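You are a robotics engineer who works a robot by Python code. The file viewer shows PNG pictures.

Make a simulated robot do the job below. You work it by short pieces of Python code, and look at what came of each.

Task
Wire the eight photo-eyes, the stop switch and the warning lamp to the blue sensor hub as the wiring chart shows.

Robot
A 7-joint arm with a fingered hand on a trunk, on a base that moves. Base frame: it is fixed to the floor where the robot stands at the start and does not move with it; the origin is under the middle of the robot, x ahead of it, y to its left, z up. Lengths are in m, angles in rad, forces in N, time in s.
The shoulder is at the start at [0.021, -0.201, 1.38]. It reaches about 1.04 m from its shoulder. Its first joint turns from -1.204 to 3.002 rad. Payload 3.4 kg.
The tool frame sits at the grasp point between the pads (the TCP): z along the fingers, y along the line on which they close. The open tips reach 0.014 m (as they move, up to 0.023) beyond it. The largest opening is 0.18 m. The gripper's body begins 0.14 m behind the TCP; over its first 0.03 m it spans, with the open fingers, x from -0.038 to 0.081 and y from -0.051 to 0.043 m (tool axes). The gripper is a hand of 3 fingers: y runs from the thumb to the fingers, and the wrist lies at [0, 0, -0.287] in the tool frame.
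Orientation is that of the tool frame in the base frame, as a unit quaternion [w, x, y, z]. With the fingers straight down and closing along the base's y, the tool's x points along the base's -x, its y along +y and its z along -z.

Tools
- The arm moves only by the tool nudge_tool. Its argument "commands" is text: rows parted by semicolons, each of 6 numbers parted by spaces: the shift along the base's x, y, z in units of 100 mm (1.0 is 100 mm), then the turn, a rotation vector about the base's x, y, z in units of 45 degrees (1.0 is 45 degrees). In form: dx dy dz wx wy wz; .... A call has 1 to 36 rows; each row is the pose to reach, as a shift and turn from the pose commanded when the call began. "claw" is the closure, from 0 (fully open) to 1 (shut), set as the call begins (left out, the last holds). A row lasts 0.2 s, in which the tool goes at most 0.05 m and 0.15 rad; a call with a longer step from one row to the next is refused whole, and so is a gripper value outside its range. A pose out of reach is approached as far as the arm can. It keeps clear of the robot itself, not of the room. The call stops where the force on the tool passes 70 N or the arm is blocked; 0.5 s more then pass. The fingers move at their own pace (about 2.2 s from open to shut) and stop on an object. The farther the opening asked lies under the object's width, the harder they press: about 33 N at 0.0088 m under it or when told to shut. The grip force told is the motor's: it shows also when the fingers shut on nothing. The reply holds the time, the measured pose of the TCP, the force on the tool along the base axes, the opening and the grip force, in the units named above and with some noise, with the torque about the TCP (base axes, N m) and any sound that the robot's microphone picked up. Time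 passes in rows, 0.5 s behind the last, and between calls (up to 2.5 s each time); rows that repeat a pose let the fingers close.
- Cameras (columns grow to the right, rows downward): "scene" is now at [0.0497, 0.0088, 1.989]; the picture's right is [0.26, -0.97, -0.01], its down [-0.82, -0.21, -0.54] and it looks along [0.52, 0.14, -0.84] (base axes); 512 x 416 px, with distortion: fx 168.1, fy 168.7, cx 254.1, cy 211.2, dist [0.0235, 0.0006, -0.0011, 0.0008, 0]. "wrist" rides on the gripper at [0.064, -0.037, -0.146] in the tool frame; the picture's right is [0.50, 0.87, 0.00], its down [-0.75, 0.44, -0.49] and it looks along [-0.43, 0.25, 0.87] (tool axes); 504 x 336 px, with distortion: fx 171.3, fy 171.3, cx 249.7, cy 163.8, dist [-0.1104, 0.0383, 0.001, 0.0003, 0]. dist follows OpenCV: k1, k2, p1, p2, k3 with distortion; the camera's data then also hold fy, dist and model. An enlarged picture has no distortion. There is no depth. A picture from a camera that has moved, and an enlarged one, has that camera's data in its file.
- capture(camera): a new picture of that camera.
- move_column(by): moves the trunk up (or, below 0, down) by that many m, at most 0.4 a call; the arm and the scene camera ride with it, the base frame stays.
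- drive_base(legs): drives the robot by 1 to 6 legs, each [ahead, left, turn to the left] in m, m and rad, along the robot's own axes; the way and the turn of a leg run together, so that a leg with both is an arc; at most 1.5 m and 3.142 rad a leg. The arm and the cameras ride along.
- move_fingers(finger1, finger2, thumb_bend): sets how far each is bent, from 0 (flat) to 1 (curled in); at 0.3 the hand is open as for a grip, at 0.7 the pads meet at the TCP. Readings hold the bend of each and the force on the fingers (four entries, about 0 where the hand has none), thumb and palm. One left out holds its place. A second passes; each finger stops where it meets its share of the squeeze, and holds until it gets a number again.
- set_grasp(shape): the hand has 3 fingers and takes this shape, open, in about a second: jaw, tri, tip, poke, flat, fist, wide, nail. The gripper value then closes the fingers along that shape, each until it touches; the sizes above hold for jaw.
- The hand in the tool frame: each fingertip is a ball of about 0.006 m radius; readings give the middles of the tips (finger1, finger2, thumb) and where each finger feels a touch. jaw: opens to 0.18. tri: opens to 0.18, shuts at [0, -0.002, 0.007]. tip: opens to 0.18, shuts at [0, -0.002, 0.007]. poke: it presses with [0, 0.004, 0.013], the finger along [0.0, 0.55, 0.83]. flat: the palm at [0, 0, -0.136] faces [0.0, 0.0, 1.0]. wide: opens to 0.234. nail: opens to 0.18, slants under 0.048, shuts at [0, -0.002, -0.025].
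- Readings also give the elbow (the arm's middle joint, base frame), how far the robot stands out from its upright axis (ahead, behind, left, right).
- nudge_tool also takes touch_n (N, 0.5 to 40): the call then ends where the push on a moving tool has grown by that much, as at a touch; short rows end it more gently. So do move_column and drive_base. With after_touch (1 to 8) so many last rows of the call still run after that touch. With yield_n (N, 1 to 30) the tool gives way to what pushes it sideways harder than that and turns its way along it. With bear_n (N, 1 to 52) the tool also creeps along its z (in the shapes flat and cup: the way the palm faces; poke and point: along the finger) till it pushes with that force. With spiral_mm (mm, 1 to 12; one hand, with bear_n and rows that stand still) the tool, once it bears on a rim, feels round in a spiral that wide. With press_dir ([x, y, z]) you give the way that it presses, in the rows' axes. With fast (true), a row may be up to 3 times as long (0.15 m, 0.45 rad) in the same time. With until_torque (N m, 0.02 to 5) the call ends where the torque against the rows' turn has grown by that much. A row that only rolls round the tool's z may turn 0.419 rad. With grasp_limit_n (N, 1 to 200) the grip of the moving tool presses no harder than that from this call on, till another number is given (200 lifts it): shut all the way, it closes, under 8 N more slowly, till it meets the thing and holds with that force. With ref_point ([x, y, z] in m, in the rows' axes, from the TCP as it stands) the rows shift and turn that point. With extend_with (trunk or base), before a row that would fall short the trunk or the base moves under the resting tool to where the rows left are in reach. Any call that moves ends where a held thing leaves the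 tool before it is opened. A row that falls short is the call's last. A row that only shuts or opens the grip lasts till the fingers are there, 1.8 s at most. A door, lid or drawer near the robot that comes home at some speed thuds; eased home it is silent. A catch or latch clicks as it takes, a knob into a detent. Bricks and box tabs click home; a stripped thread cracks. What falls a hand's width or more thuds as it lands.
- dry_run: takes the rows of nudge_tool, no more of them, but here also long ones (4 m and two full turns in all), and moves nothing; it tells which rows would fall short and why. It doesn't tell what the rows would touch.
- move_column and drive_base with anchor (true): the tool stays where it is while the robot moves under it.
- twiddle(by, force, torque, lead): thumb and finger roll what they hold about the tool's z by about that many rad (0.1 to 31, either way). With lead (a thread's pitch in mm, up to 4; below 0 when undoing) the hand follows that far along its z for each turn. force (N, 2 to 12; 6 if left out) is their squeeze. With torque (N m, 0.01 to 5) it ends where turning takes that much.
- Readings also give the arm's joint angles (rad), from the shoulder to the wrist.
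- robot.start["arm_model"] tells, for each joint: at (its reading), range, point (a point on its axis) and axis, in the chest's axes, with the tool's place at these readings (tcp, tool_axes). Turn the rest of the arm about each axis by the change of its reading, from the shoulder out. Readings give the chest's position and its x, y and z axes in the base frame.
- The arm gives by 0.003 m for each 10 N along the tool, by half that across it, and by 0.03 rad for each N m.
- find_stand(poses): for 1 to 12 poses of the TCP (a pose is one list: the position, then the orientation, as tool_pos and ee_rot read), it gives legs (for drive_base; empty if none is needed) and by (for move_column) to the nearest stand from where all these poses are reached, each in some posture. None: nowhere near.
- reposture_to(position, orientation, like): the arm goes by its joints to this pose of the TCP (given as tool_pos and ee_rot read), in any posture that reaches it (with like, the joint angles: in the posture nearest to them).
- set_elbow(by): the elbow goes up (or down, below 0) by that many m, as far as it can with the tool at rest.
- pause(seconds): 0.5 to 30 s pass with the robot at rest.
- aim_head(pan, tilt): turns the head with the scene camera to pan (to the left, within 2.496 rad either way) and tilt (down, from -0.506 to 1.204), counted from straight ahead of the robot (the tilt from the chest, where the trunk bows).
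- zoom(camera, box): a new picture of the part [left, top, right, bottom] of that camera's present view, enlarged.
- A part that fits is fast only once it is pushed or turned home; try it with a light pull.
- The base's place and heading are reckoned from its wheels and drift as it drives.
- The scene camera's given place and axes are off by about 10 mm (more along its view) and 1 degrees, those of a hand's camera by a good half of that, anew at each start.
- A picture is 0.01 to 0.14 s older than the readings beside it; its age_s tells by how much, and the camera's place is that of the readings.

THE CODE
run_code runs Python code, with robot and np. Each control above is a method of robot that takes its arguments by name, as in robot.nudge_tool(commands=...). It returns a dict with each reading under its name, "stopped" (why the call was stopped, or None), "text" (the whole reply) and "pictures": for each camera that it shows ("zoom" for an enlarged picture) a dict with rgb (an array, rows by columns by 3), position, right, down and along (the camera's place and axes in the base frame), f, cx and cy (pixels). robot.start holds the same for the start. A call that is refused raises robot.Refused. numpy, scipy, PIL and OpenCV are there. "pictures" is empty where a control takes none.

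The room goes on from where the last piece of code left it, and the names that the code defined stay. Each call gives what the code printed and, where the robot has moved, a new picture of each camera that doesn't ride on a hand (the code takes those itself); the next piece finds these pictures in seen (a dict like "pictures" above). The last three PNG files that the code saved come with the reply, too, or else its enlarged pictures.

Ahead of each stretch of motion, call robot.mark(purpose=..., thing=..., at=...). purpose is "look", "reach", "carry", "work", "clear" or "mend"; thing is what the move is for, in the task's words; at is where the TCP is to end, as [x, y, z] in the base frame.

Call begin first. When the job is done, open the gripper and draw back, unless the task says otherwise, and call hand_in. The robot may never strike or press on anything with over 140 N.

Request:
begin()

```text
The code runs in /workdir/runs/start0.
t: 0.0
tool_pos: [0.3998, -0.3617, 1.2353]
ee_rot: [-0.001, 0.002, 1.0, 0.0]
force: [-0.6, 0.2, -0.5]
ft_torque: [0.01, 0.03, -0.01]
finger_gap: 0.18
grip_force: 0.1
shape: jaw
bend: [0.3, 0.3, 0.3]
finger forces: [0.1, 0.1, 0.0, 0.1, 0.0, 0.0]
fingertips: [[0.0828, 0.0475, 0.0074], [-0.0833, 0.0481, 0.0064], [0.0001, -0.096, 0.0072]]
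joint angles: [-0.209, 2.073, 0.262, 1.911, -1.103, 1.433, 1.998]
elbow: [0.0941, -0.5366, 1.5628]
trunk travel left (down, up): [-0.485, 0.057]
robot x, y, heading: [0.0023, 0.001, 0.002]
stands out: [0.493, 0.256, 0.237, 0.627]
chest position: [0.0036, -0.0071, 1.3791]
chest axes: [[1.0, 0.0, -0.0035], [0.0, 1.0, 0.0055], [0.0035, -0.0055, 1.0]]
head pan, tilt: [0.258, 1.005]
at 0 s; pictures: scene
```

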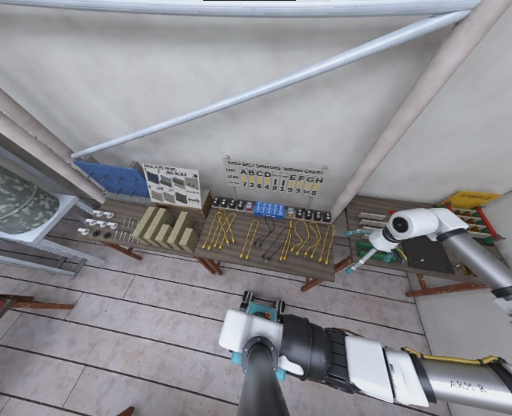

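```python
import numpy as np, cv2
from PIL import Image
print(robot.start.keys())
for k,v in robot.start.items():
    if k!='pictures': print(k, v)
p=robot.start['pictures']['scene']
print({k:v for k,v in p.items() if k!='rgb'})
z1=robot.zoom(camera='scene',box=[215,145,335,235])
z2=robot.zoom(camera='scene',box=[195,185,345,285])
for z in (z1,z2):
    q=z['pictures']['zoom']; print(q['rgb'].shape,{k:v for k,v in q.items() if k!='rgb'})
```

```text
dict_keys(['stopped', 'text', 't', 'tool_pos', 'ee_rot', 'force', 'ft_torque', 'finger_gap', 'grip_force', 'shape', 'bend', 'finger forces', 'fingertips', 'joint angles', 'elbow', 'trunk travel left (down, up)', 'robot x, y, heading', 'stands out', 'chest position', 'chest axes', 'head pan, tilt', 'pictures', 'arm_model'])
stopped None
text t: 0.0
tool_pos: [0.3998, -0.3617, 1.2353]
ee_rot: [-0.001, 0.002, 1.0, 0.0]
force: [-0.6, 0.2, -0.5]
ft_torque: [0.01, 0.03, -0.01]
finger_gap: 0.18
grip_force: 0.1
shape: jaw
bend: [0.3, 0.3, 0.3]
finger forces: [0.1, 0.1, 0.0, 0.1, 0.0, 0.0]
fingertips: [[0.0828, 0.0475, 0.0074], [-0.0833, 0.0481, 0.0064], [0.0001, -0.096, 0.0072]]
joint angles: [-0.209, 2.073, 0.262, 1.911, -1.103, 1.433, 1.998]
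elbow: [0.0941, -0.5366, 1.5628]
trunk travel left (down, up): [-0.485, 0.057]
robot x, y, heading: [0.0023, 0.001, 0.002]
stands out: [0.493, 0.256, 0.237, 0.627]
chest position: [0.0036, -0.0071, 1.3791]
chest axes: [[1.0, 0.0, -0.0035], [0.0, 1.0, 0.0055], [0.0035, -0.0055, 1.0]]
head pan, tilt: [0.258, 1.005]
t 0.0
tool_pos [0.3998, -0.3617, 1.2353]
ee_rot [-0.001, 0.002, 1.0, 0.0]
force [-0.6, 0.2, -0.5]
ft_torque [0.01, 0.03, -0.01]
finger_gap 0.18
grip_force 0.1
shape jaw
bend [0.3, 0.3, 0.3]
finger forces [0.1, 0.1, 0.0, 0.1, 0.0, 0.0]
fingertips [[0.0828, 0.0475, 0.0074], [-0.0833, 0.0481, 0.0064], [0.0001, -0.096, 0.0072]]
joint angles [-0.209, 2.073, 0.262, 1.911, -1.103, 1.433, 1.998]
elbow [0.0941, -0.5366, 1.5628]
trunk travel left (down, up) [-0.485, 0.057]
robot x, y, heading [0.0023, 0.001, 0.002]
stands out [0.493, 0.256, 0.237, 0.627]
chest position [0.0036, -0.0071, 1.3791]
chest axes [[1.0, 0.0, -0.0035], [0.0, 1.0, 0.0055], [0.0035, -0.0055, 1.0]]
head pan, tilt [0.258, 1.005]
arm_model {'at': [-0.20909, 2.07328, 0.26197, 1.91061, -1.10305, 1.43274, 1.99927], 'range': [[-1.15192, 2.96706], [-0.40143, 2.56563], [-2.56563, 2.56563], [0.03491, 2.51327], [-2.86234, 2.86234], [-2.00713, 2.00713], [-3.00197, 3.00197]], 'point': [[0.0177, -0.1184, 0.0013], [0.0177, -0.1933, 0.0017], [0.0291, -0.2942, 0.0566], [0.0877, -0.5255, 0.1856], [0.2038, -0.5042, 0.1846], [0.3942, -0.345, 0.1507], [0.3945, -0.3455, 0.0957]], 'axis': [[0.0, -1.0, 0.0055], [-0.9786, 0.0012, 0.2059], [0.0991, -0.8738, 0.4761], [-0.0791, 0.4701, 0.8791], [0.9021, 0.4089, -0.1374], [-0.4142, 0.9101, -0.0111], [0.0047, -0.0101, -0.9999]], 'slides': [False, False, False, False, False, False, False], 'tcp': [0.3956, -0.3479, -0.1365], 'tool_axes': [[-1.0, 0.0013, -0.0047], [0.0013, 0.9999,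 -0.0101], [0.0047, -0.0101, -0.9999]]}
{'position': array([0.0497, 0.0088, 1.989 ]), 'right': array([ 0.2556, -0.9668, -0.0058]), 'down': array([-0.8175, -0.213 , -0.5351]), 'along': array([ 0.5161,  0.1415, -0.8448]), 'f': 168.1, 'cx': 254.1, 'cy': 211.2, 'fy': 168.7, 'dist': array([ 0.0235,  0.0006, -0.0011,  0.0008,  0.    ]), 'model': 'radial', 'age_s': 0.024}
(416, 512, 3) {'position': array([0.0497, 0.0088, 1.989 ]), 'right': array([ 0.2556, -0.9668, -0.0058]), 'down': array([-0.8175, -0.213 , -0.5351]), 'along': array([ 0.5161,  0.1415, -0.8448]), 'f': 720.8, 'cx': 167.3, 'cy': 297.7, 'age_s': 0.024}
(416, 512, 3) {'position': array([0.0497, 0.0088, 1.989 ]), 'right': array([ 0.2556, -0.9668, -0.0058]), 'down': array([-0.8175, -0.213 , -0.5351]), 'along': array([ 0.5161,  0.1415, -0.8448]), 'f': 577.5, 'cx': 202.4, 'cy': 126.7, 'age_s': 0.024}
at 0 s; pictures: 002_zoom.png, 003_zoom.png
```

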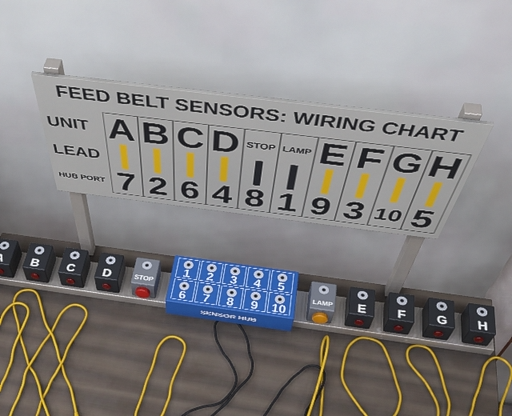

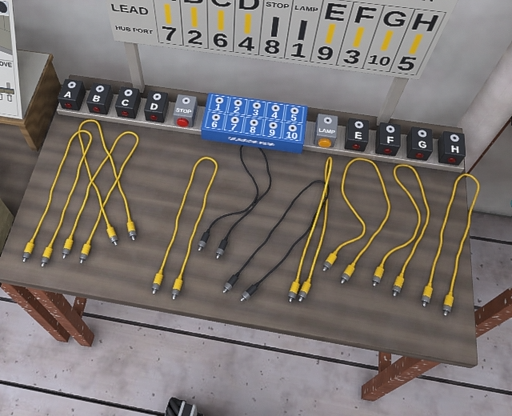

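```python
def Z(box,cam='scene',name=None):
    z=robot.zoom(camera=cam,box=box)['pictures']['zoom']
    if name: Image.fromarray(z['rgb']).save(name)
    return z
a=Z([198,190,268,260]); b=Z([235,190,305,270]); c=Z([275,200,345,275])
```

```text
at 0 s; pictures: 004_zoom.png, 005_zoom.png, 006_zoom.png
```

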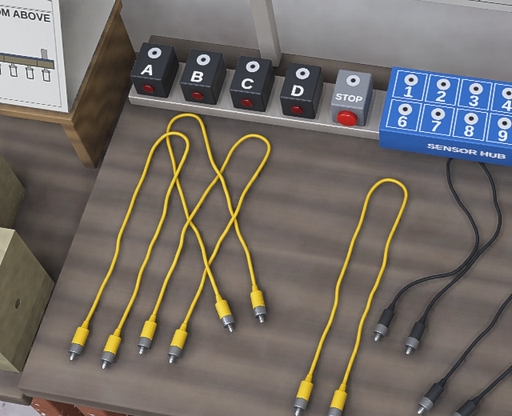

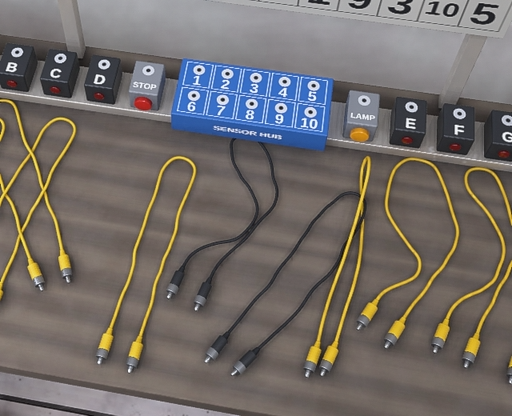

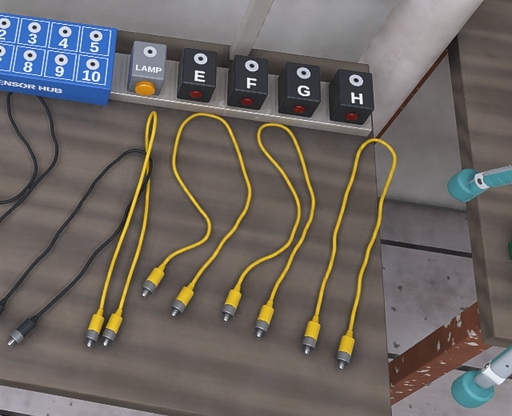

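```python
def ray(p,u,v):
    if 'dist' in p and p.get('dist') is not None:
        K=np.array([[p['f'],0,p['cx']],[0,p.get('fy',p['f']),p['cy']],[0,0,1.]])
        xy=cv2.undistortPointsIter(np.array([[[u,v]]],float),K,np.array(p['dist'],float),None,None,(cv2.TERM_CRITERIA_COUNT|cv2.TERM_CRITERIA_EPS,100,1e-9))[0,0]
    else:
        xy=[(u-p['cx'])/p['f'],(v-p['cy'])/p['f']]
    d=np.array(p['right'])*xy[0]+np.array(p['down'])*xy[1]+np.array(p['along'])
    return np.array(p['position'],float),d/np.linalg.norm(d)
def onz(p,u,v,z):
    o,d=ray(p,u,v); return o+d*(z-o[2])/d[2]
def proj(p,X):
    X=np.atleast_2d(np.array(X,float))-np.array(p['position'])
    c=np.stack([X@np.array(p['right']),X@np.array(p['down']),X@np.array(p['along'])],1)
    x=c[:,0]/c[:,2]; y=c[:,1]/c[:,2]
    if p.get('dist') is not None:
        k1,k2,p1,p2,k3=p['dist']; r2=x*x+y*y; s=1+k1*r2+k2*r2**2+k3*r2**3
        x,y=x*s+2*p1*x*y+p2*(r2+2*x*x), y*s+p1*(r2+2*y*y)+2*p2*x*y
    return np.stack([p['f']*x+p['cx'],p.get('fy',p['f'])*y+p['cy']],1)
np.set_printoptions(precision=4,suppress=True,linewidth=160)
P2=z2['pictures']['zoom']
for z in (0.75,0.85,0.95):
    print(z)
    for n,(u,v) in dict(FL=(0,285),FR=(478,365),BR=(465,135),A=(71,83),H=(453,136),p1=(219,100),p10=(293,124),plugL=(28,250),plugR=(448,303)).items():
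        print('  ',n,onz(P2,u,v,z))
d=Z([250,195,290,225]); e=Z([258,245,293,273]); f=Z([205,190,245,220])
```

```text
0.75
   FL [0.3032 0.5372 0.75  ]
   FR [ 0.3985 -0.4641  0.75  ]
   BR [ 0.9489 -0.4276  0.75  ]
   A [0.8517 0.5914 0.75  ]
   H [ 0.9383 -0.3986  0.75  ]
   p1 [0.8975 0.1954 0.75  ]
   p10 [ 0.8726 -0.0047  0.75  ]
   plugL [0.3919 0.511  0.75  ]
   plugR [ 0.5097 -0.4015  0.75  ]
0.85
   FL [0.2827 0.4945 0.85  ]
   FR [ 0.3703 -0.4259  0.85  ]
   BR [ 0.8763 -0.3924  0.85  ]
   A [0.787  0.5444 0.85  ]
   H [ 0.8666 -0.3657  0.85  ]
   p1 [0.8291 0.1804 0.85  ]
   p10 [ 0.8062 -0.0036  0.85  ]
   plugL [0.3642 0.4704 0.85  ]
   plugR [ 0.4726 -0.3684  0.85  ]
0.95
   FL [0.2623 0.4519 0.95  ]
   FR [ 0.3422 -0.3878  0.95  ]
   BR [ 0.8037 -0.3571  0.95  ]
   A [0.7223 0.4974 0.95  ]
   H [ 0.7948 -0.3329  0.95  ]
   p1 [0.7606 0.1653 0.95  ]
   p10 [ 0.7398 -0.0025  0.95  ]
   plugL [0.3366 0.4299 0.95  ]
   plugR [ 0.4355 -0.3353  0.95  ]
at 0 s; pictures: 007_zoom.png, 008_zoom.png, 009_zoom.png
```

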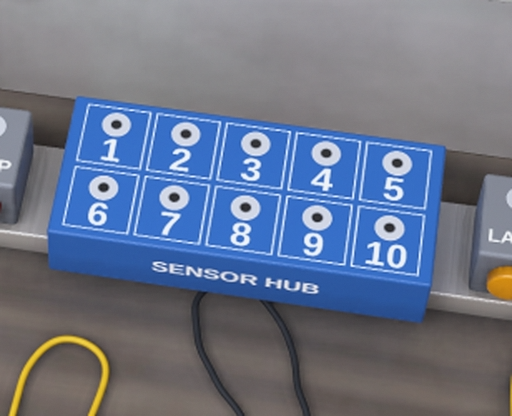

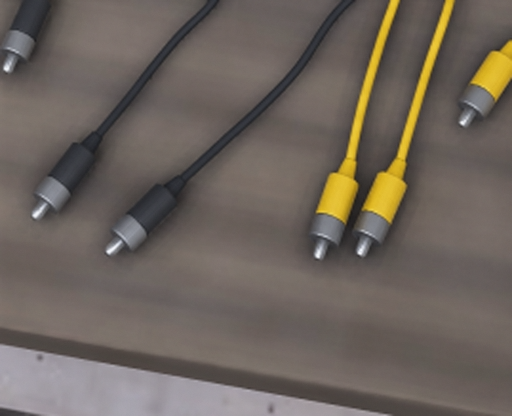

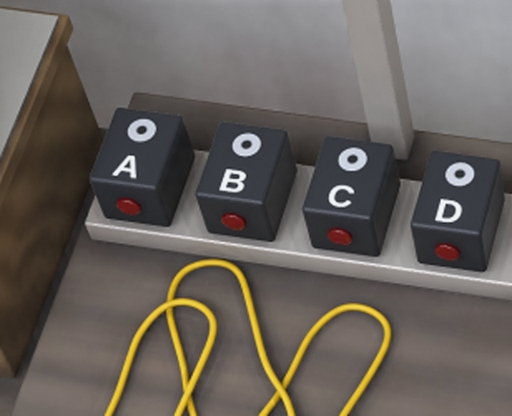

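```python
w=robot.capture(camera='wrist')['pictures']['wrist']
print({k:v for k,v in w.items() if k!='rgb'})
Image.fromarray(w['rgb']).resize((1008,672),Image.LANCZOS).save('w0.png')
h=Z([335,195,445,285],name='h.png')
```

```text
{'position': array([ 0.337 , -0.3984,  1.3818]), 'right': array([-0.4999,  0.8661,  0.0012]), 'down': array([0.7542, 0.4346, 0.4922]), 'along': array([ 0.4258,  0.247 , -0.8705]), 'f': 171.3, 'cx': 249.7, 'cy': 163.8, 'fy': 171.3, 'dist': array([-0.1104,  0.0383,  0.001 ,  0.0003,  0.    ]), 'model': 'radial', 'age_s': 0.052}
at 0 s; pictures: w0.png, h.png
```

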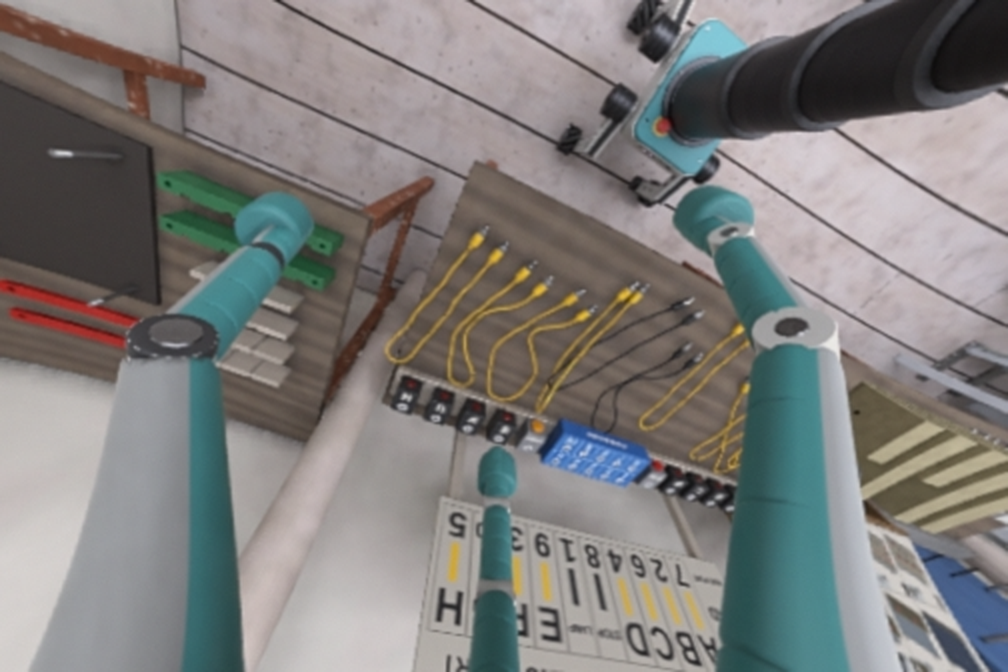

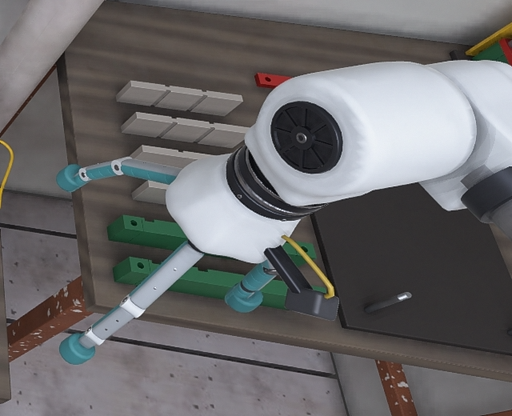

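```python
t1=Z([100,80,184,136],'wrist'); t2=Z([315,80,399,136],'wrist'); t3=Z([206,205,290,261],'wrist')
im=np.vstack([np.hstack([t1['rgb'],t2['rgb']]),np.hstack([t3['rgb'],t3['rgb']*0])]); Image.fromarray(im).save('tips.png')
wa=Z([185,75,335,175],'wrist',name='wa.png'); wb=Z([185,165,335,265],'wrist',name='wb.png')
print(wa['rgb'].shape)
```

```text
(332, 504, 3)
at 0 s; pictures: tips.png, wa.png, wb.png
```

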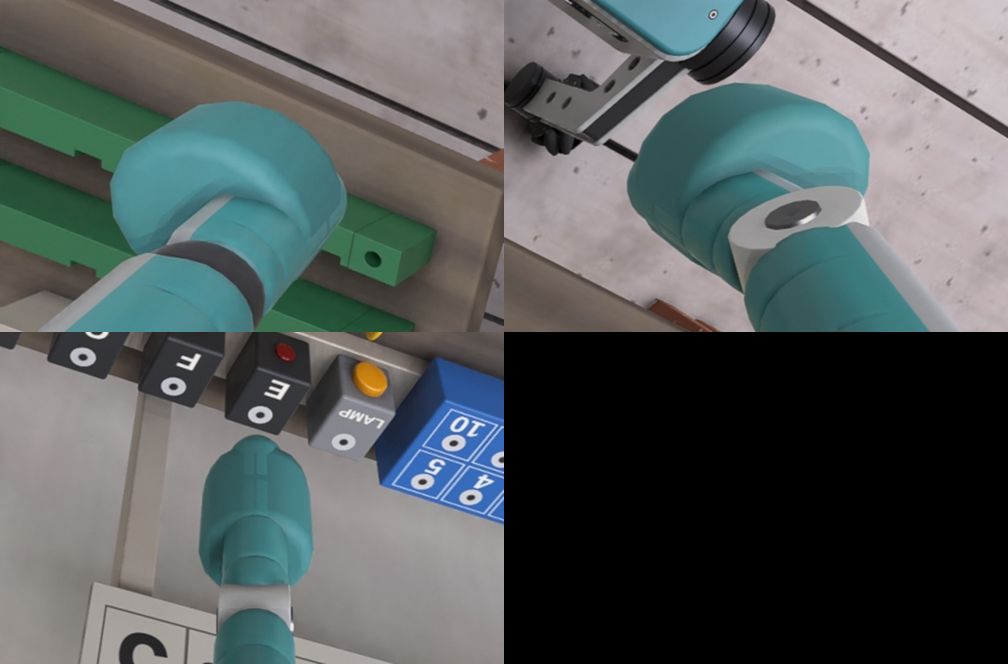

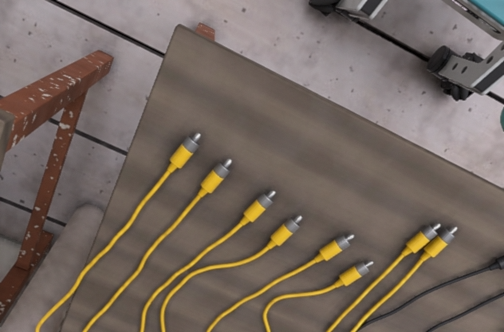

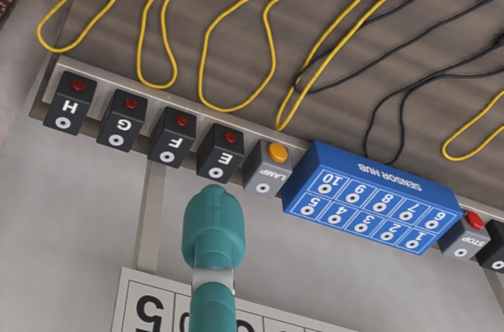

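```python
def tri(obs):
    A=np.zeros((3,3)); b=np.zeros(3); R=[]
    for p,u,v in obs:
        o,d=ray(p,u,v); M=np.eye(3)-np.outer(d,d); A+=M; b+=M@o; R.append((o,M))
    X=np.linalg.solve(A,b)
    return X,max(np.linalg.norm(M@(X-o)) for o,M in R)
pts=dict(H=((c,354,81),(wb,63,123)),G=((c,303,73),(wb,117,140)),F=((c,251,66),(wb,166,158)),E=((c,201,59),(wb,216,173)),LAMP=((c,150,51),(wb,262,188)),
 p5=((d,397,163),(wb,308,210)),p10=((d,389,228),(wb,326,188)),p1=((d,116,124),(wb,412,244)),p6=((d,103,187),(wb,432,224)),
 tip1=((c,343,367),(wa,198,134)),tip2=((c,308,353),(wa,230,160)),tip3=((c,259,336),(wa,274,192)),tip5=((c,174,316),(wa,353,236)),tip7=((c,106,345),(wa,456,228)),
 FR=((P2,478,365),(wa,177,27)))
for k,o in pts.items(): print(k,*tri(o))
```

```text
H [ 0.8015 -0.3387  0.9215] 0.00694802752966635
G [ 0.7973 -0.2735  0.92  ] 0.007647052002304474
F [ 0.7965 -0.2079  0.9153] 0.005588018928525484
E [ 0.7907 -0.1419  0.9142] 0.006316647633907059
LAMP [ 0.7902 -0.0742  0.9084] 0.006213297317295741
p5 [0.7964 0.0012 0.9078] 0.006670846259541629
p10 [ 0.75   -0.0026  0.9078] 0.006188354160239487
p1 [0.7865 0.1723 0.902 ] 0.005855647219471334
p6 [0.7401 0.1686 0.9017] 0.005591565091840915
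tip1 [ 0.4422 -0.3563  0.8787] 0.002527971799769009
tip2 [ 0.4496 -0.3179  0.874 ] 0.002127988654159074
tip3 [ 0.4573 -0.2627  0.8668] 0.001639359353297628
tip5 [ 0.4582 -0.1629  0.859 ] 0.0013497307121975743
tip7 [ 0.3959 -0.0874  0.8782] 0.0007068779444374959
FR [ 0.3719 -0.417   0.8652] 0.006647972341086527
at 0 s; pictures: none, as the robot has not moved
```

```python
import time, os
print(os.cpu_count())
from scipy.spatial.transform import Rotation as Rot, Slerp
from scipy.optimize import least_squares
AM=robot.start['arm_model']
q_at=np.array(AM['at']); QR=np.array(AM['range']); JP=np.array(AM['point']); JA=np.array(AM['axis']); JA/=np.linalg.norm(JA,axis=1)[:,None]
TCP0=np.array(AM['tcp']); R0=np.array(AM['tool_axes']).T
def rv(a,t):
    K=np.array([[0,-a[2],a[1]],[a[2],0,-a[0]],[-a[1],a[0],0]]); return np.eye(3)+np.sin(t)*K+(1-np.cos(t))*K@K
def fk(q,full=False):
    R=np.eye(3); t=np.zeros(3); P=[];A=[]
    for i in range(7):
        P.append(R@JP[i]+t); A.append(R@JA[i])
        Ri=rv(JA[i],q[i]-q_at[i]); t=t+R@(JP[i]-Ri@JP[i]); R=R@Ri
    if full: return R@TCP0+t,R@R0,np.array(P),np.array(A)
    return R@TCP0+t,R@R0
p_,R_,P_,A_=fk(np.zeros(7),True); print(p_,R_,P_,A_,sep='\n')
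print(np.linalg.norm(np.diff(JP,axis=0),axis=1))
big=[]
for box in ([198,200,268,270],[235,200,305,270],[275,200,345,275]): big.append(Z(box))
# top-down view of the bench
def topdown(pics,z,x0=0.25,x1=0.95,y0=-0.5,y1=0.62,res=0.001):
    xs=np.arange(x1,x0,-res); ys=np.arange(y1,y0,-res)
    Y,X=np.meshgrid(ys,xs); P=np.stack([X.ravel(),Y.ravel(),np.full(X.size,z)],1)
    acc=np.zeros(X.shape+(3,),np.float32); best=np.full(X.shape,-1e9,np.float32)
    for p in pics:
        uv=proj(p,P).reshape(X.shape+(2,)).astype(np.float32); H,W=p['rgb'].shape[:2]
        im=cv2.remap(p['rgb'],uv[...,0],uv[...,1],cv2.INTER_CUBIC)
        m=np.minimum(np.minimum(uv[...,0],W-1-uv[...,0]),np.minimum(uv[...,1],H-1-uv[...,1]))
        s=(m>best)&(m>0); acc[s]=im[s]; best[s]=m[s]
    return acc.astype(np.uint8)
td=topdown(big+[a,b,c],0.862); Image.fromarray(td).save('td.png')
```

```text
2
[ 0.0194 -0.2654 -1.025 ]
[[-0.0001  1.      0.0018]
 [ 1.      0.0001 -0.0056]
 [-0.0056  0.0018 -0.9999]]
[[ 0.0177 -0.1184  0.0013]
 [ 0.0177 -0.1933  0.0017]
 [ 0.0179 -0.1939 -0.1137]
 [ 0.0505 -0.1954 -0.383 ]
 [ 0.0186 -0.196  -0.4966]
 [ 0.019  -0.2637 -0.7378]
 [ 0.019  -0.2641 -0.7928]]
[[ 0.     -1.      0.0055]
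 [-1.      0.0001 -0.0017]
 [ 0.0017 -0.0055 -1.    ]
 [-0.     -1.      0.0056]
 [ 0.0017 -0.0056 -1.    ]
 [-0.     -1.      0.0056]
 [ 0.0018 -0.0056 -1.    ]]
[0.0749 0.1154 0.2712 0.118  0.2505 0.055 ]
at 0 s; pictures: td.png
```

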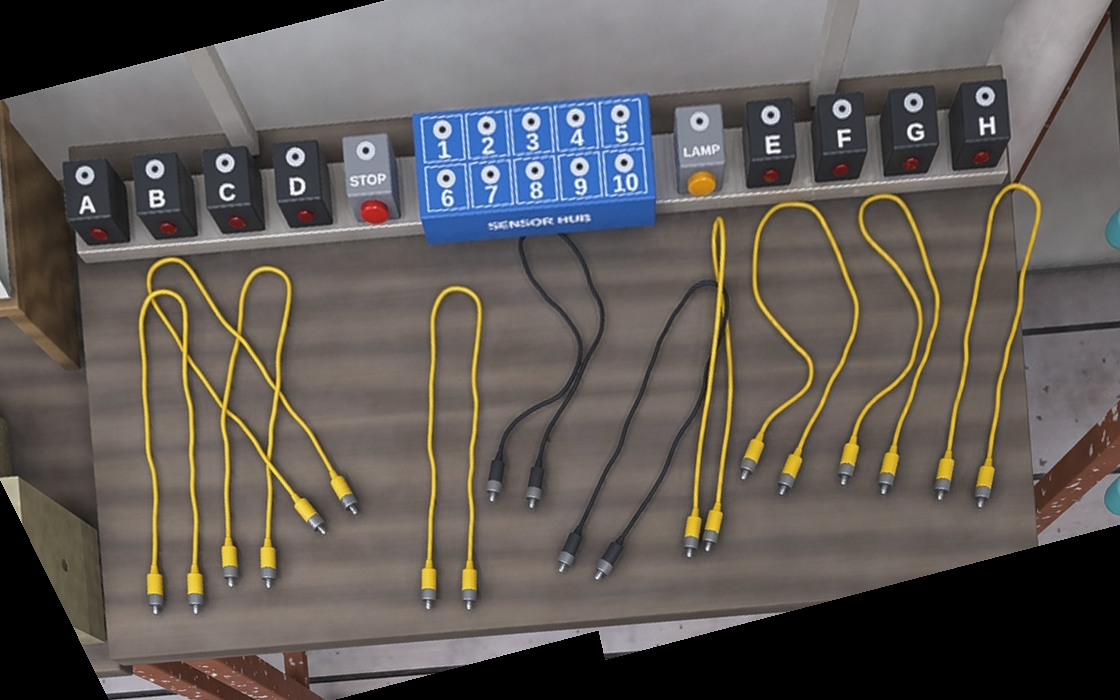

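```python
Zv=np.array([0,0,1.])
def unit(v): v=np.array(v,float); return v/np.linalg.norm(v)
def R_pick(a,al,side):
    a=unit([a[0],a[1],0]); z=-np.cos(al)*Zv+np.sin(al)*a; x=side*(np.cos(al)*a+np.sin(al)*Zv); return np.stack([x,np.cross(z,x),z],1)
def R_ins(hd,al,side):
    h=np.array([np.cos(hd),np.sin(hd),0]); z=-np.sin(al)*Zv+np.cos(al)*h; x=side*(-np.cos(al)*Zv-np.sin(al)*h); return np.stack([x,np.cross(z,x),z],1)
QM=QR.mean(1); QH=(QR[:,1]-QR[:,0])/2
def ik(p,R,q0,it=60,null=0.0):
    q=np.array(q0,float)
    for k in range(it):
        pp,RR,P,A=fk(q,True)
        e=np.r_[p-pp,0.3*Rot.from_matrix(R@RR.T).as_rotvec()]
        J=np.vstack([np.cross(A,pp-P).T,0.3*A.T])
        Ji=J.T@np.linalg.inv(J@J.T+1e-4*np.eye(6))
        dq=Ji@e
        if null and k<it-8:
            u=(q-QM)/QH; dq+=(np.eye(7)-Ji@J)@(-null*u**5)
        n=np.abs(dq).max()
        if n>0.3: dq*=0.3/n
        q=np.clip(q+dq,QR[:,0],QR[:,1])
        if not null and np.linalg.norm(e)<1e-4: break
    return q,np.linalg.norm(e)
def td2w(u,v): return np.array([0.95-v*0.001,0.62-u*0.001,0.862])
PL={'L1a':((155,588),(157,612)),'L1b':((195,588),(196,612)),'L2a':((230,560),(232,585)),'L3b':((344,492),(354,513)),'L4a':((429,583),(429,608)),'K1a':((496,475),(494,500)),'K2b':((610,558),(597,579)),'R2a':((751,456),(743,477)),'R4b':((985,482),(981,505))}
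SO={'A':(0.745,0.505,0.91),'D':(0.76,0.31,0.91),'1':(0.787,0.172,0.91),'10':(0.75,0,0.91),'H':(0.815,-0.34,0.91)}
al=np.radians(30)
t0=time.time()
for side in (1,-1):
  for ch in ([0.0,0.22,1.38],[0.06,0.22,1.38],[0.0,0.22,1.28],[0.06,0.22,1.28]):
    ch=np.array(ch); out=[]
    for k,(m,t) in PL.items():
        P=td2w(*m); q,e=ik(P-ch,R_pick(td2w(*t)-P,al,side),q_at+np.array([0,0,0,0,0,0,0 if side==1 else -np.pi]),null=0.5)
        out.append(f"{k}:{'X' if e>2e-3 else ''}{np.minimum(q-QR[:,0],QR[:,1]-q).min():.2f}/{q[3]:.1f}")
    for k,s in SO.items():
        s=np.array(s)+[0,0,0.03]; hd=np.arctan2(s[1]-ch[1]+0.2,s[0]-ch[0])*0.7
        q,e=ik(s-ch,R_ins(hd,al,side),q_at+np.array([0,0,0,0,0,0,0 if side==1 else -np.pi]),null=0.5)
        out.append(f"{k}:{'X' if e>2e-3 else ''}{np.minimum(q-QR[:,0],QR[:,1]-q).min():.2f}/{q[3]:.1f}")
    print(side,ch,' '.join(out))
print(time.time()-t0)
```

```text
1 [0.   0.22 1.38] L1a:X0.00/1.5 L1b:X0.00/1.5 L2a:X0.00/1.5 L3b:X0.00/1.3 L4a:X0.00/1.6 K1a:X0.00/1.3 K2b:X0.00/1.6 R2a:X0.00/1.0 R4b:X0.00/0.7 A:X0.00/1.8 D:X0.00/1.8 1:X0.00/1.8 10:X0.00/1.8 H:X0.00/1.4
1 [0.06 0.22 1.38] L1a:X0.00/1.6 L1b:X0.00/1.7 L2a:X0.00/1.6 L3b:X0.00/1.5 L4a:X0.00/1.7 K1a:X0.00/1.4 K2b:X0.00/1.7 R2a:X0.00/1.2 R4b:X0.00/0.8 A:X0.00/2.0 D:X0.00/2.0 1:X0.00/1.9 10:X0.00/2.0 H:X0.00/1.5
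1 [0.   0.22 1.28] L1a:X0.00/1.5 L1b:X0.00/1.5 L2a:X0.00/1.5 L3b:X0.00/1.3 L4a:X0.00/1.6 K1a:X0.00/1.3 K2b:0.00/1.6 R2a:X0.00/1.1 R4b:X0.00/0.6 A:X0.00/1.8 D:X0.00/1.8 1:X0.00/1.7 10:X0.00/1.8 H:X0.00/1.2
1 [0.06 0.22 1.28] L1a:X0.00/1.6 L1b:X0.00/1.7 L2a:X0.00/1.6 L3b:X0.00/1.5 L4a:X0.00/1.8 K1a:X0.00/1.5 K2b:0.08/1.8 R2a:X0.00/1.3 R4b:X0.00/0.9 A:X0.00/1.9 D:X0.00/1.9 1:X0.00/1.9 10:X0.00/2.0 H:X0.00/1.4
-1 [0.   0.22 1.38] L1a:X0.00/1.5 L1b:X0.00/1.5 L2a:X0.00/1.5 L3b:X0.00/1.3 L4a:X0.00/1.6 K1a:X0.00/1.3 K2b:X0.00/1.6 R2a:X0.00/1.0 R4b:X0.00/0.7 A:X0.00/1.8 D:X0.00/1.7 1:X0.00/1.6 10:X0.00/1.7 H:X0.00/1.2
-1 [0.06 0.22 1.38] L1a:X0.00/1.6 L1b:X0.00/1.6 L2a:X0.00/1.6 L3b:X0.00/1.5 L4a:X0.00/1.7 K1a:X0.00/1.4 K2b:X0.00/1.7 R2a:X0.00/1.2 R4b:X0.00/0.8 A:X0.00/2.0 D:X0.00/1.9 1:X0.00/1.8 10:X0.00/1.9 H:X0.00/1.3
-1 [0.   0.22 1.28] L1a:X0.00/1.5 L1b:X0.00/1.5 L2a:X0.00/1.5 L3b:X0.00/1.3 L4a:X0.00/1.6 K1a:X0.00/1.3 K2b:X0.00/1.6 R2a:X0.00/1.1 R4b:X0.00/0.6 A:X0.00/1.8 D:X0.00/1.7 1:X0.00/1.6 10:X0.00/1.7 H:X0.00/1.1
-1 [0.06 0.22 1.28] L1a:X0.00/1.6 L1b:X0.00/1.7 L2a:X0.00/1.6 L3b:X0.00/1.5 L4a:X0.00/1.8 K1a:X0.00/1.5 K2b:0.05/1.8 R2a:X0.00/1.3 R4b:X0.00/0.9 A:X0.00/1.9 D:X0.00/1.9 1:X0.00/1.8 10:X0.00/1.9 H:X0.00/1.3
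7.596587657928467
at 0 s; pictures: none, as the robot has not moved
```

```python
def ik(p,R,q0,wc=0.004,wq=0.0,it=80):
    q=np.clip(np.array(q0,float),QR[:,0]+1e-3,QR[:,1]-1e-3); q0=q.copy()
    for k in range(it):
        pp,RR,P,A=fk(q,True)
        e=np.r_[p-pp,0.3*Rot.from_matrix(R@RR.T).as_rotvec()]
        J=np.vstack([np.cross(A,pp-P).T,0.3*A.T])
        u=(q-QM)/QH
        Jc=np.diag(wc*4*np.abs(u)**3/QH+1e-4); ec=-wc*u**4*np.sign(u)
        H=J.T@J+Jc.T@Jc+(2e-5+wq**2)*np.eye(7); g=J.T@e+Jc.T@ec+wq**2*(q0-q)
        dq=np.linalg.solve(H,g); n=np.abs(dq).max()
        if n>0.25: dq*=0.25/n
        q=np.clip(q+dq,QR[:,0],QR[:,1])
        if n<2e-3: break
    pp,RR=fk(q); e=np.r_[p-pp,0.3*Rot.from_matrix(R@RR.T).as_rotvec()]
    return q,np.linalg.norm(e)
def marg(q): return np.minimum(q-QR[:,0],QR[:,1]-q).min()
for side in (1,-1):
  for ch in ([0.0,0.22,1.38],[0.0,0.22,1.25]):
    ch=np.array(ch); print(side,ch)
    q0=q_at+np.array([0,0,0,0,0,0,0 if side==1 else -np.pi])
    for k,(m,t) in PL.items():
        P=td2w(*m); q,e=ik(P-ch,R_pick(td2w(*t)-P,al,side),q0)
        print('  ',k,'X' if e>2e-3 else ' ',np.round(q,2),round(marg(q),2),np.round(fk(q,True)[2][3]+ch,2))
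    for k,s in SO.items():
        s=np.array(s)+[0,0,0.03]; hd=np.arctan2(s[1]-ch[1]+0.2,s[0]-ch[0])*0.7
        q,e=ik(s-ch,R_ins(hd,al,side),q0)
        print('  ',k,'X' if e>2e-3 else ' ',np.round(q,2),round(marg(q),2),np.round(fk(q,True)[2][3]+ch,2))
```

```text
1 [0.   0.22 1.38]
   L1a X [-1.15  2.57  0.88  1.5  -0.79  0.94  2.55] 0.0 [ 0.33 -0.16  1.5 ]
   L1b X [-1.15  2.57  0.85  1.52 -0.79  0.94  2.54] 0.0 [ 0.33 -0.16  1.5 ]
   L2a X [-1.15  2.57  0.84  1.46 -0.79  1.    2.44] 0.0 [ 0.33 -0.16  1.5 ]
   L3b X [-1.15  2.57  0.83  1.32 -0.94  1.22  2.03] 0.0 [ 0.33 -0.16  1.5 ]
   L4a X [-1.15  2.57  0.69  1.57 -0.85  0.99  2.31] 0.0 [ 0.33 -0.17  1.5 ]
   K1a X [-1.15  2.57  0.62  1.27 -0.69  1.14  2.05] 0.0 [ 0.33 -0.17  1.49]
   K2b X [-1.15  2.52  0.31  1.54 -0.49  0.84  2.13] 0.0 [ 0.32 -0.19  1.48]
   R2a X [-1.15  2.54  0.26  1.03 -0.4   1.21  1.69] 0.0 [ 0.32 -0.18  1.49]
   R4b X [-1.15  2.44 -0.13  0.64 -0.12  1.37  1.06] 0.0 [ 0.3  -0.22  1.47]
   A X [-1.15  2.57  1.3   1.83 -2.79  1.38  3.  ] 0.0 [ 0.33 -0.16  1.51]
   D X [-1.15  2.57  1.21  1.82 -2.86  1.25  3.  ] 0.0 [ 0.33 -0.16  1.51]
   1 X [-1.15  2.57  1.14  1.75 -2.86  1.12  3.  ] 0.0 [ 0.33 -0.16  1.51]
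   10 X [-1.15  2.42  0.99  1.81 -2.86  1.03  3.  ] 0.0 [ 0.31 -0.21  1.49]
   H X [-1.15  2.12  1.01  1.32 -2.86  0.52  3.  ] 0.0 [ 0.23 -0.29  1.46]
1 [0.   0.22 1.25]
   L1a X [-1.15  2.57  0.95  1.49 -0.69  1.11  2.56] 0.0 [ 0.33 -0.16  1.37]
   L1b X [-1.15  2.57  0.93  1.52 -0.7   1.1   2.56] 0.0 [ 0.33 -0.16  1.37]
   L2a X [-1.15  2.57  0.91  1.46 -0.71  1.17  2.46] 0.0 [ 0.33 -0.16  1.37]
   L3b X [-1.15  2.57  0.9   1.32 -0.87  1.4   2.04] 0.0 [ 0.33 -0.16  1.37]
   L4a X [-1.15  2.57  0.76  1.63 -0.8   1.16  2.35] 0.0 [ 0.33 -0.16  1.37]
   K1a X [-1.15  2.57  0.7   1.3  -0.7   1.32  2.11] 0.0 [ 0.33 -0.16  1.37]
   K2b   [-1.11  2.44  0.33  1.66 -0.58  1.02  2.26] 0.04 [ 0.3  -0.21  1.36]
   R2a X [-1.15  2.5   0.31  1.07 -0.5   1.38  1.77] 0.0 [ 0.32 -0.2   1.35]
   R4b X [-1.15  2.43 -0.1   0.61 -0.27  1.55  1.1 ] 0.0 [ 0.29 -0.23  1.34]
   A X [-1.15  2.57  1.36  1.73 -2.63  1.19  3.  ] 0.0 [ 0.33 -0.16  1.39]
   D X [-1.15  2.57  1.27  1.74 -2.67  1.07  3.  ] 0.0 [ 0.33 -0.16  1.38]
   1 X [-1.15  2.57  1.19  1.7  -2.69  0.96  3.  ] 0.0 [ 0.33 -0.16  1.38]
   10 X [-1.15  2.35  1.03  1.8  -2.74  0.9   3.  ] 0.0 [ 0.29 -0.23  1.36]
   H X [-1.15  2.19  0.83  1.12 -2.38  0.3   2.92] 0.0 [ 0.25 -0.27  1.33]
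-1 [0.   0.22 1.38]
   L1a X [-1.15  2.57  0.91  1.5  -0.82  0.97 -0.56] 0.0 [ 0.33 -0.16  1.5 ]
   L1b X [-1.15  2.57  0.89  1.52 -0.82  0.96 -0.57] 0.0 [ 0.33 -0.16  1.5 ]
   L2a X [-1.15  2.57  0.87  1.46 -0.81  1.02 -0.68] 0.0 [ 0.33 -0.16  1.5 ]
   L3b X [-1.15  2.57  0.84  1.32 -0.94  1.23 -1.11] 0.0 [ 0.33 -0.16  1.5 ]
   L4a X [-1.15  2.57  0.7   1.57 -0.87  1.   -0.82] 0.0 [ 0.33 -0.16  1.5 ]
   K1a X [-1.15  2.57  0.63  1.27 -0.7   1.14 -1.09] 0.0 [ 0.33 -0.17  1.5 ]
   K2b X [-1.15  2.51  0.32  1.53 -0.51  0.85 -1.  ] 0.0 [ 0.32 -0.19  1.48]
   R2a X [-1.15  2.53  0.27  1.03 -0.41  1.21 -1.45] 0.0 [ 0.32 -0.19  1.49]
   R4b X [-1.15  2.44 -0.12  0.64 -0.14  1.37 -2.08] 0.0 [ 0.3  -0.23  1.47]
   A X [-1.15  2.57  1.08  1.81 -2.86  1.23  0.58] 0.0 [ 0.33 -0.16  1.51]
   D X [-1.15  2.57  0.97  1.74 -2.86  1.04  0.56] 0.0 [ 0.33 -0.16  1.5 ]
   1 X [-1.15  2.57  0.89  1.65 -2.86  0.9   0.57] 0.0 [ 0.33 -0.16  1.5 ]
   10 X [-1.15  2.57  0.73  1.7  -2.86  0.87  0.66] 0.0 [ 0.33 -0.16  1.5 ]
   H X [-1.15  2.25  0.77  1.18 -2.86  0.34  0.62] 0.0 [ 0.26 -0.26  1.47]
-1 [0.   0.22 1.25]
   L1a X [-1.15  2.57  0.98  1.49 -0.73  1.12 -0.55] 0.0 [ 0.33 -0.16  1.37]
   L1b X [-1.15  2.57  0.96  1.52 -0.73  1.12 -0.56] 0.0 [ 0.33 -0.16  1.37]
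   L2a X [-1.15  2.57  0.94  1.46 -0.74  1.18 -0.66] 0.0 [ 0.33 -0.16  1.37]
   L3b X [-1.15  2.57  0.91  1.32 -0.88  1.4  -1.1 ] 0.0 [ 0.33 -0.16  1.37]
   L4a X [-1.15  2.57  0.78  1.63 -0.82  1.18 -0.78] 0.0 [ 0.33 -0.16  1.37]
   K1a X [-1.15  2.57  0.71  1.3  -0.71  1.33 -1.02] 0.0 [ 0.33 -0.16  1.37]
   K2b   [-1.12  2.42  0.35  1.65 -0.6   1.03 -0.87] 0.03 [ 0.3  -0.22  1.35]
   R2a X [-1.15  2.49  0.31  1.07 -0.5   1.39 -1.37] 0.0 [ 0.32 -0.2   1.35]
   R4b X [-1.15  2.43 -0.09  0.61 -0.28  1.55 -2.04] 0.0 [ 0.29 -0.23  1.34]
   A X [-1.15  2.57  1.19  1.73 -2.71  1.09  0.31] 0.0 [ 0.33 -0.16  1.38]
   D X [-1.15  2.57  1.08  1.7  -2.7   0.94  0.27] 0.0 [ 0.33 -0.16  1.38]
   1 X [-1.15  2.57  0.98  1.63 -2.69  0.82  0.25] 0.0 [ 0.33 -0.16  1.37]
   10 X [-1.15  2.49  0.78  1.75 -2.77  0.79  0.37] 0.0 [ 0.32 -0.19  1.36]
   H X [-1.15  2.32  0.59  1.09 -2.49  0.24  0.11] 0.0 [ 0.28 -0.24  1.34]
at 0 s; pictures: none, as the robot has not moved
```

```python
for side in (1,-1):
  for ch in ([0.0,0.22,1.38],[0.0,0.22,1.28]):
    ch=np.array(ch); print(side,ch)
    q0=np.array([1.2,0.9,-1.4,1.5,-1.2,1.2,2.0 if side==1 else -1.1])
    for k,(m,t) in PL.items():
        P=td2w(*m); q,e=ik(P-ch,R_pick(td2w(*t)-P,al,side),q0)
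        print('  ',k,'X' if e>2e-3 else ' ',np.round(q,2),round(marg(q),2),np.round(fk(q,True)[2][3]+ch,2))
    for k,s in SO.items():
        s=np.array(s)+[0,0,0.03]; hd=np.arctan2(s[1]-ch[1]+0.2,s[0]-ch[0])*0.7
        q,e=ik(s-ch,R_ins(hd,al,side),q0)
        print('  ',k,'X' if e>2e-3 else ' ',np.round(q,2),round(marg(q),2),np.round(fk(q,True)[2][3]+ch,2))
```

```text
1 [0.   0.22 1.38]
   L1a   [ 1.11 -0.34 -1.7   0.53 -1.44  1.57  2.36] 0.06 [0.33 0.19 1.22]
   L1b   [ 1.14 -0.18 -1.76  0.76 -1.37  1.51  2.46] 0.22 [0.35 0.13 1.22]
   L2a   [ 1.17 -0.14 -1.78  0.73 -1.35  1.54  2.36] 0.26 [0.36 0.11 1.23]
   L3b   [ 1.23 -0.07 -1.85  0.64 -1.42  1.65  1.87] 0.33 [0.37 0.09 1.25]
   L4a   [ 1.22  0.41 -1.83  1.32 -1.37  1.43  2.44] 0.57 [ 0.36 -0.1   1.25]
   K1a   [ 1.24  0.39 -1.81  0.92 -1.29  1.53  2.15] 0.48 [ 0.36 -0.09  1.26]
   K2b   [ 1.12  0.9  -1.7   1.38 -1.29  1.34  2.49] 0.51 [ 0.25 -0.26  1.27]
   R2a   [ 1.19  0.71 -1.75  0.68 -1.25  1.58  1.85] 0.42 [ 0.31 -0.2   1.26]
   R4b X [ 1.14  0.67 -2.28  0.03 -0.82  1.64  1.08] 0.0 [ 0.3  -0.19  1.23]
   A X [ 1.13 -0.14 -1.55  0.88 -2.86  0.68  2.8 ] 0.0 [0.36 0.11 1.22]
   D X [ 0.91  0.27 -1.19  1.33 -2.86  0.83  2.6 ] 0.0 [ 0.32 -0.05  1.16]
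   1 X [ 0.71  0.4  -0.84  1.38 -2.86  0.78  2.34] 0.0 [ 0.27 -0.1   1.12]
   10 X [ 0.26  0.19  0.02  1.55 -2.86  0.77  1.56] 0.0 [ 0.15 -0.05  1.03]
   H   [ 0.8   0.79 -0.76  0.73 -2.29  0.28  1.83] 0.57 [ 0.24 -0.23  1.2 ]
1 [0.   0.22 1.28]
   L1a   [ 1.33 -0.26 -1.82  0.8  -1.17  1.57  2.51] 0.14 [0.37 0.16 1.19]
   L1b   [ 1.38 -0.13 -1.87  0.98 -1.12  1.5   2.57] 0.27 [0.39 0.11 1.2 ]
   L2a   [ 1.39 -0.08 -1.88  0.96 -1.12  1.54  2.47] 0.32 [0.39 0.09 1.2 ]
   L3b   [ 1.45 -0.   -1.95  0.89 -1.2   1.68  1.98] 0.33 [0.4  0.06 1.22]
   L4a   [ 1.45  0.46 -1.92  1.49 -1.19  1.44  2.51] 0.49 [ 0.37 -0.12  1.23]
   K1a   [ 1.44  0.46 -1.9   1.12 -1.15  1.57  2.24] 0.44 [ 0.37 -0.12  1.23]
   K2b   [ 1.36  0.98 -1.8   1.54 -1.2   1.41  2.58] 0.42 [ 0.25 -0.28  1.23]
   R2a   [ 1.41  0.83 -1.87  0.91 -1.18  1.66  1.96] 0.35 [ 0.3  -0.24  1.23]
   R4b   [ 1.31  0.74 -1.74  0.13 -1.47  1.8   1.1 ] 0.09 [ 0.31 -0.21  1.2 ]
   A   [ 1.25 -0.06 -1.48  1.09 -2.8   0.84  2.7 ] 0.07 [0.38 0.08 1.17]
   D X [ 1.07  0.33 -1.23  1.48 -2.86  0.97  2.58] 0.0 [ 0.35 -0.07  1.11]
   1   [ 0.94  0.51 -1.02  1.53 -2.86  0.94  2.45] 0.0 [ 0.31 -0.14  1.09]
   10   [ 0.57  0.68 -0.54  1.71 -2.85  0.97  2.23] 0.01 [ 0.21 -0.2   1.04]
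   H   [ 0.96  0.96 -0.95  0.98 -2.34  0.47  2.08] 0.53 [ 0.23 -0.27  1.16]
-1 [0.   0.22 1.38]
   L1a   [ 1.1  -0.34 -1.69  0.53 -1.45  1.57 -0.78] 0.06 [0.33 0.18 1.22]
   L1b   [ 1.13 -0.18 -1.73  0.76 -1.39  1.52 -0.68] 0.22 [0.35 0.13 1.22]
   L2a   [ 1.16 -0.14 -1.76  0.73 -1.37  1.55 -0.78] 0.26 [0.36 0.11 1.23]
   L3b   [ 1.23 -0.07 -1.85  0.64 -1.42  1.65 -1.28] 0.33 [0.37 0.09 1.25]
   L4a   [ 1.19  0.42 -1.79  1.32 -1.4   1.45 -0.7 ] 0.55 [ 0.35 -0.1   1.24]
   K1a   [ 1.23  0.39 -1.79  0.92 -1.31  1.53 -0.99] 0.47 [ 0.36 -0.09  1.25]
   K2b   [ 1.07  0.9  -1.62  1.37 -1.33  1.37 -0.64] 0.64 [ 0.25 -0.26  1.26]
   R2a   [ 1.19  0.71 -1.74  0.68 -1.26  1.59 -1.29] 0.42 [ 0.31 -0.2   1.26]
   R4b X [ 1.14  0.67 -2.28  0.03 -0.82  1.64 -2.07] 0.0 [ 0.3  -0.19  1.23]
   A   [ 1.32 -0.22 -1.93  0.84 -2.77  0.64 -0.03] 0.09 [0.37 0.14 1.28]
   D X [ 1.42  0.16 -2.01  1.29 -2.86  0.79  0.2 ] 0.0 [ 0.4  -0.01  1.31]
   1 X [ 1.35  0.42 -1.87  1.36 -2.86  0.77  0.09] 0.0 [ 0.37 -0.1   1.29]
   10 X [ 0.35  0.44 -0.28  1.56 -2.86  0.77 -1.18] 0.0 [ 0.17 -0.13  1.06]
   H   [ 0.89  0.83 -0.98  0.72 -2.28  0.25 -1.15] 0.58 [ 0.25 -0.24  1.22]
-1 [0.   0.22 1.28]
   L1a   [ 1.31 -0.26 -1.77  0.79 -1.22  1.59 -0.62] 0.14 [0.37 0.15 1.18]
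   L1b   [ 1.34 -0.12 -1.79  0.98 -1.2   1.54 -0.55] 0.28 [0.38 0.1  1.19]
   L2a   [ 1.36 -0.07 -1.82  0.96 -1.18  1.57 -0.66] 0.33 [0.39 0.09 1.2 ]
   L3b   [ 1.44  0.   -1.94  0.89 -1.21  1.68 -1.16] 0.33 [0.4  0.06 1.22]
   L4a   [ 1.4   0.47 -1.84  1.49 -1.25  1.49 -0.61] 0.51 [ 0.37 -0.12  1.21]
   K1a   [ 1.43  0.47 -1.87  1.12 -1.18  1.58 -0.89] 0.42 [ 0.37 -0.12  1.22]
   K2b   [ 1.28  0.99 -1.68  1.54 -1.25  1.46 -0.54] 0.55 [ 0.24 -0.28  1.21]
   R2a   [ 1.41  0.83 -1.86  0.91 -1.19  1.66 -1.18] 0.35 [ 0.3  -0.24  1.23]
   R4b   [ 1.31  0.74 -1.74  0.13 -1.47  1.8  -2.04] 0.09 [ 0.31 -0.21  1.2 ]
   A   [ 1.48 -0.13 -1.86  1.05 -2.61  0.75 -0.14] 0.25 [0.39 0.11 1.24]
   D   [ 1.54  0.26 -1.9   1.45 -2.72  0.86  0.01] 0.14 [ 0.4  -0.04  1.26]
   1   [ 1.45  0.52 -1.76  1.51 -2.75  0.84 -0.12] 0.11 [ 0.36 -0.14  1.24]
   10   [ 1.17  0.88 -1.39  1.7  -2.81  0.88 -0.32] 0.06 [ 0.27 -0.25  1.18]
   H   [ 1.19  1.   -1.38  0.97 -2.29  0.39 -0.85] 0.57 [ 0.24 -0.28  1.2 ]
at 0 s; pictures: none, as the robot has not moved
```

```python
side=-1
res=[]
for cx in (0.0,0.05):
 for cy in (0.17,0.22,0.27):
  for cz in (1.18,1.24,1.30):
    ch=np.array([cx,cy,cz]); q0=np.array([1.3,0.6,-1.7,1.3,-1.2,1.4,-0.9]); o=[]
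    for k in ('L1a','L3b','K1a','R2a','R4b'):
        m,t=PL[k]; P=td2w(*m); q,e=ik(P-ch,R_pick(td2w(*t)-P,al,side),q0); o.append(f"{k} {-1 if e>2e-3 else marg(q):.2f}")
    for k in ('A','1','10','H'):
        s=np.array(SO[k])+[0,0,0.03]; r=[]
        for hd in ((20,40,55) if k!='H' else (-20,0,20)):
            q,e=ik(s-ch,R_ins(np.radians(hd),al,side),np.array([1.3,0.6,-1.7,1.3,-2.2,0.8,-0.4])); r.append(f"{-1 if e>2e-3 else marg(q):.2f}")
        o.append(k+' '+'/'.join(r))
    print(ch,' | '.join(o))
```

```text
[0.   0.17 1.18] L1a 0.01 | L3b 0.25 | K1a 0.37 | R2a 0.28 | R4b 0.14 | A 0.16/0.34/0.39 | 1 0.41/1.05/0.62 | 10 0.65/0.85/0.41 | H 0.48/1.01/0.37
[0.   0.17 1.24] L1a -1.00 | L3b 0.27 | K1a 0.41 | R2a 0.34 | R4b 0.21 | A 0.13/0.32/0.36 | 1 0.29/1.02/0.49 | 10 0.56/0.74/0.30 | H 0.37/0.95/0.23
[0.   0.17 1.3 ] L1a -1.00 | L3b 0.25 | K1a 0.44 | R2a 0.39 | R4b 0.27 | A 0.09/0.29/0.09 | 1 0.18/0.32/0.34 | 10 0.52/0.19/0.17 | H 0.25/0.85/0.04
[0.   0.22 1.18] L1a 0.18 | L3b 0.29 | K1a 0.36 | R2a 0.25 | R4b 0.10 | A 0.29/0.48/0.52 | 1 0.47/1.12/0.53 | 10 0.81/0.72/0.32 | H 0.61/0.87/0.15
[0.   0.22 1.24] L1a 0.16 | L3b 0.31 | K1a 0.40 | R2a 0.31 | R4b 0.17 | A 0.26/0.46/0.50 | 1 0.35/1.02/0.42 | 10 0.73/0.60/0.21 | H 0.51/0.79/-1.00
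[0.   0.22 1.3 ] L1a 0.13 | L3b 0.33 | K1a 0.43 | R2a 0.36 | R4b -1.00 | A 0.22/0.43/0.19 | 1 0.27/0.26/0.27 | 10 0.70/0.14/0.07 | H 0.40/0.62/-1.00
[0.   0.27 1.18] L1a 0.32 | L3b 0.31 | K1a 0.34 | R2a 0.21 | R4b -1.00 | A 0.40/0.61/0.64 | 1 0.55/0.97/0.45 | 10 0.98/0.59/0.22 | H 0.81/0.67/-1.00
[0.   0.27 1.24] L1a 0.30 | L3b 0.34 | K1a 0.38 | R2a 0.27 | R4b -1.00 | A 0.29/0.52/0.62 | 1 0.45/0.85/0.33 | 10 1.00/0.48/0.11 | H 0.77/0.55/-1.00
[0.   0.27 1.3 ] L1a 0.28 | L3b 0.36 | K1a 0.42 | R2a 0.33 | R4b -1.00 | A 0.19/0.43/0.23 | 1 0.39/0.22/0.19 | 10 1.01/0.34/-1.00 | H 0.74/0.32/-1.00
[0.05 0.17 1.18] L1a 0.07 | L3b 0.33 | K1a 0.43 | R2a 0.31 | R4b 0.16 | A 0.19/0.39/0.47 | 1 0.33/0.98/0.77 | 10 0.56/0.93/0.51 | H 0.40/1.19/0.49
[0.05 0.17 1.24] L1a 0.06 | L3b 0.35 | K1a 0.46 | R2a 0.38 | R4b 0.25 | A 0.17/0.36/0.45 | 1 0.20/0.94/0.65 | 10 0.49/0.85/0.39 | H 0.28/1.16/0.37
[0.05 0.17 1.3 ] L1a 0.03 | L3b 0.34 | K1a 0.49 | R2a 0.43 | R4b 0.32 | A 0.13/0.24/0.25 | 1 0.09/0.94/0.19 | 10 0.45/0.22/0.26 | H 0.15/0.30/0.22
[0.05 0.22 1.18] L1a 0.22 | L3b 0.36 | K1a 0.41 | R2a 0.28 | R4b 0.15 | A 0.31/0.47/0.60 | 1 0.38/1.00/0.67 | 10 0.71/0.80/0.41 | H 0.50/1.09/0.33
[0.05 0.22 1.24] L1a 0.21 | L3b 0.38 | K1a 0.44 | R2a 0.34 | R4b 0.23 | A 0.28/0.34/0.58 | 1 0.26/1.06/0.55 | 10 0.64/0.69/0.30 | H 0.39/0.98/0.20
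[0.05 0.22 1.3 ] L1a 0.19 | L3b 0.40 | K1a 0.48 | R2a 0.41 | R4b 0.30 | A 0.18/0.23/0.40 | 1 0.18/0.42/0.41 | 10 0.61/0.15/0.17 | H 0.27/0.15/0.03
[0.05 0.27 1.18] L1a 0.35 | L3b 0.37 | K1a 0.38 | R2a 0.24 | R4b 0.13 | A 0.36/0.47/0.72 | 1 0.46/1.02/0.57 | 10 0.80/0.67/0.31 | H 0.67/0.85/0.12
[0.05 0.27 1.24] L1a 0.34 | L3b 0.39 | K1a 0.42 | R2a 0.31 | R4b 0.20 | A 0.25/0.35/0.70 | 1 0.36/1.04/0.46 | 10 0.83/0.55/0.20 | H 0.56/0.72/-1.00
[0.05 0.27 1.3 ] L1a 0.33 | L3b 0.41 | K1a 0.46 | R2a 0.38 | R4b 0.16 | A 0.15/0.25/0.42 | 1 0.30/0.30/0.32 | 10 0.82/0.10/0.08 | H 0.47/0.53/-1.00
at 0 s; pictures: none, as the robot has not moved
```

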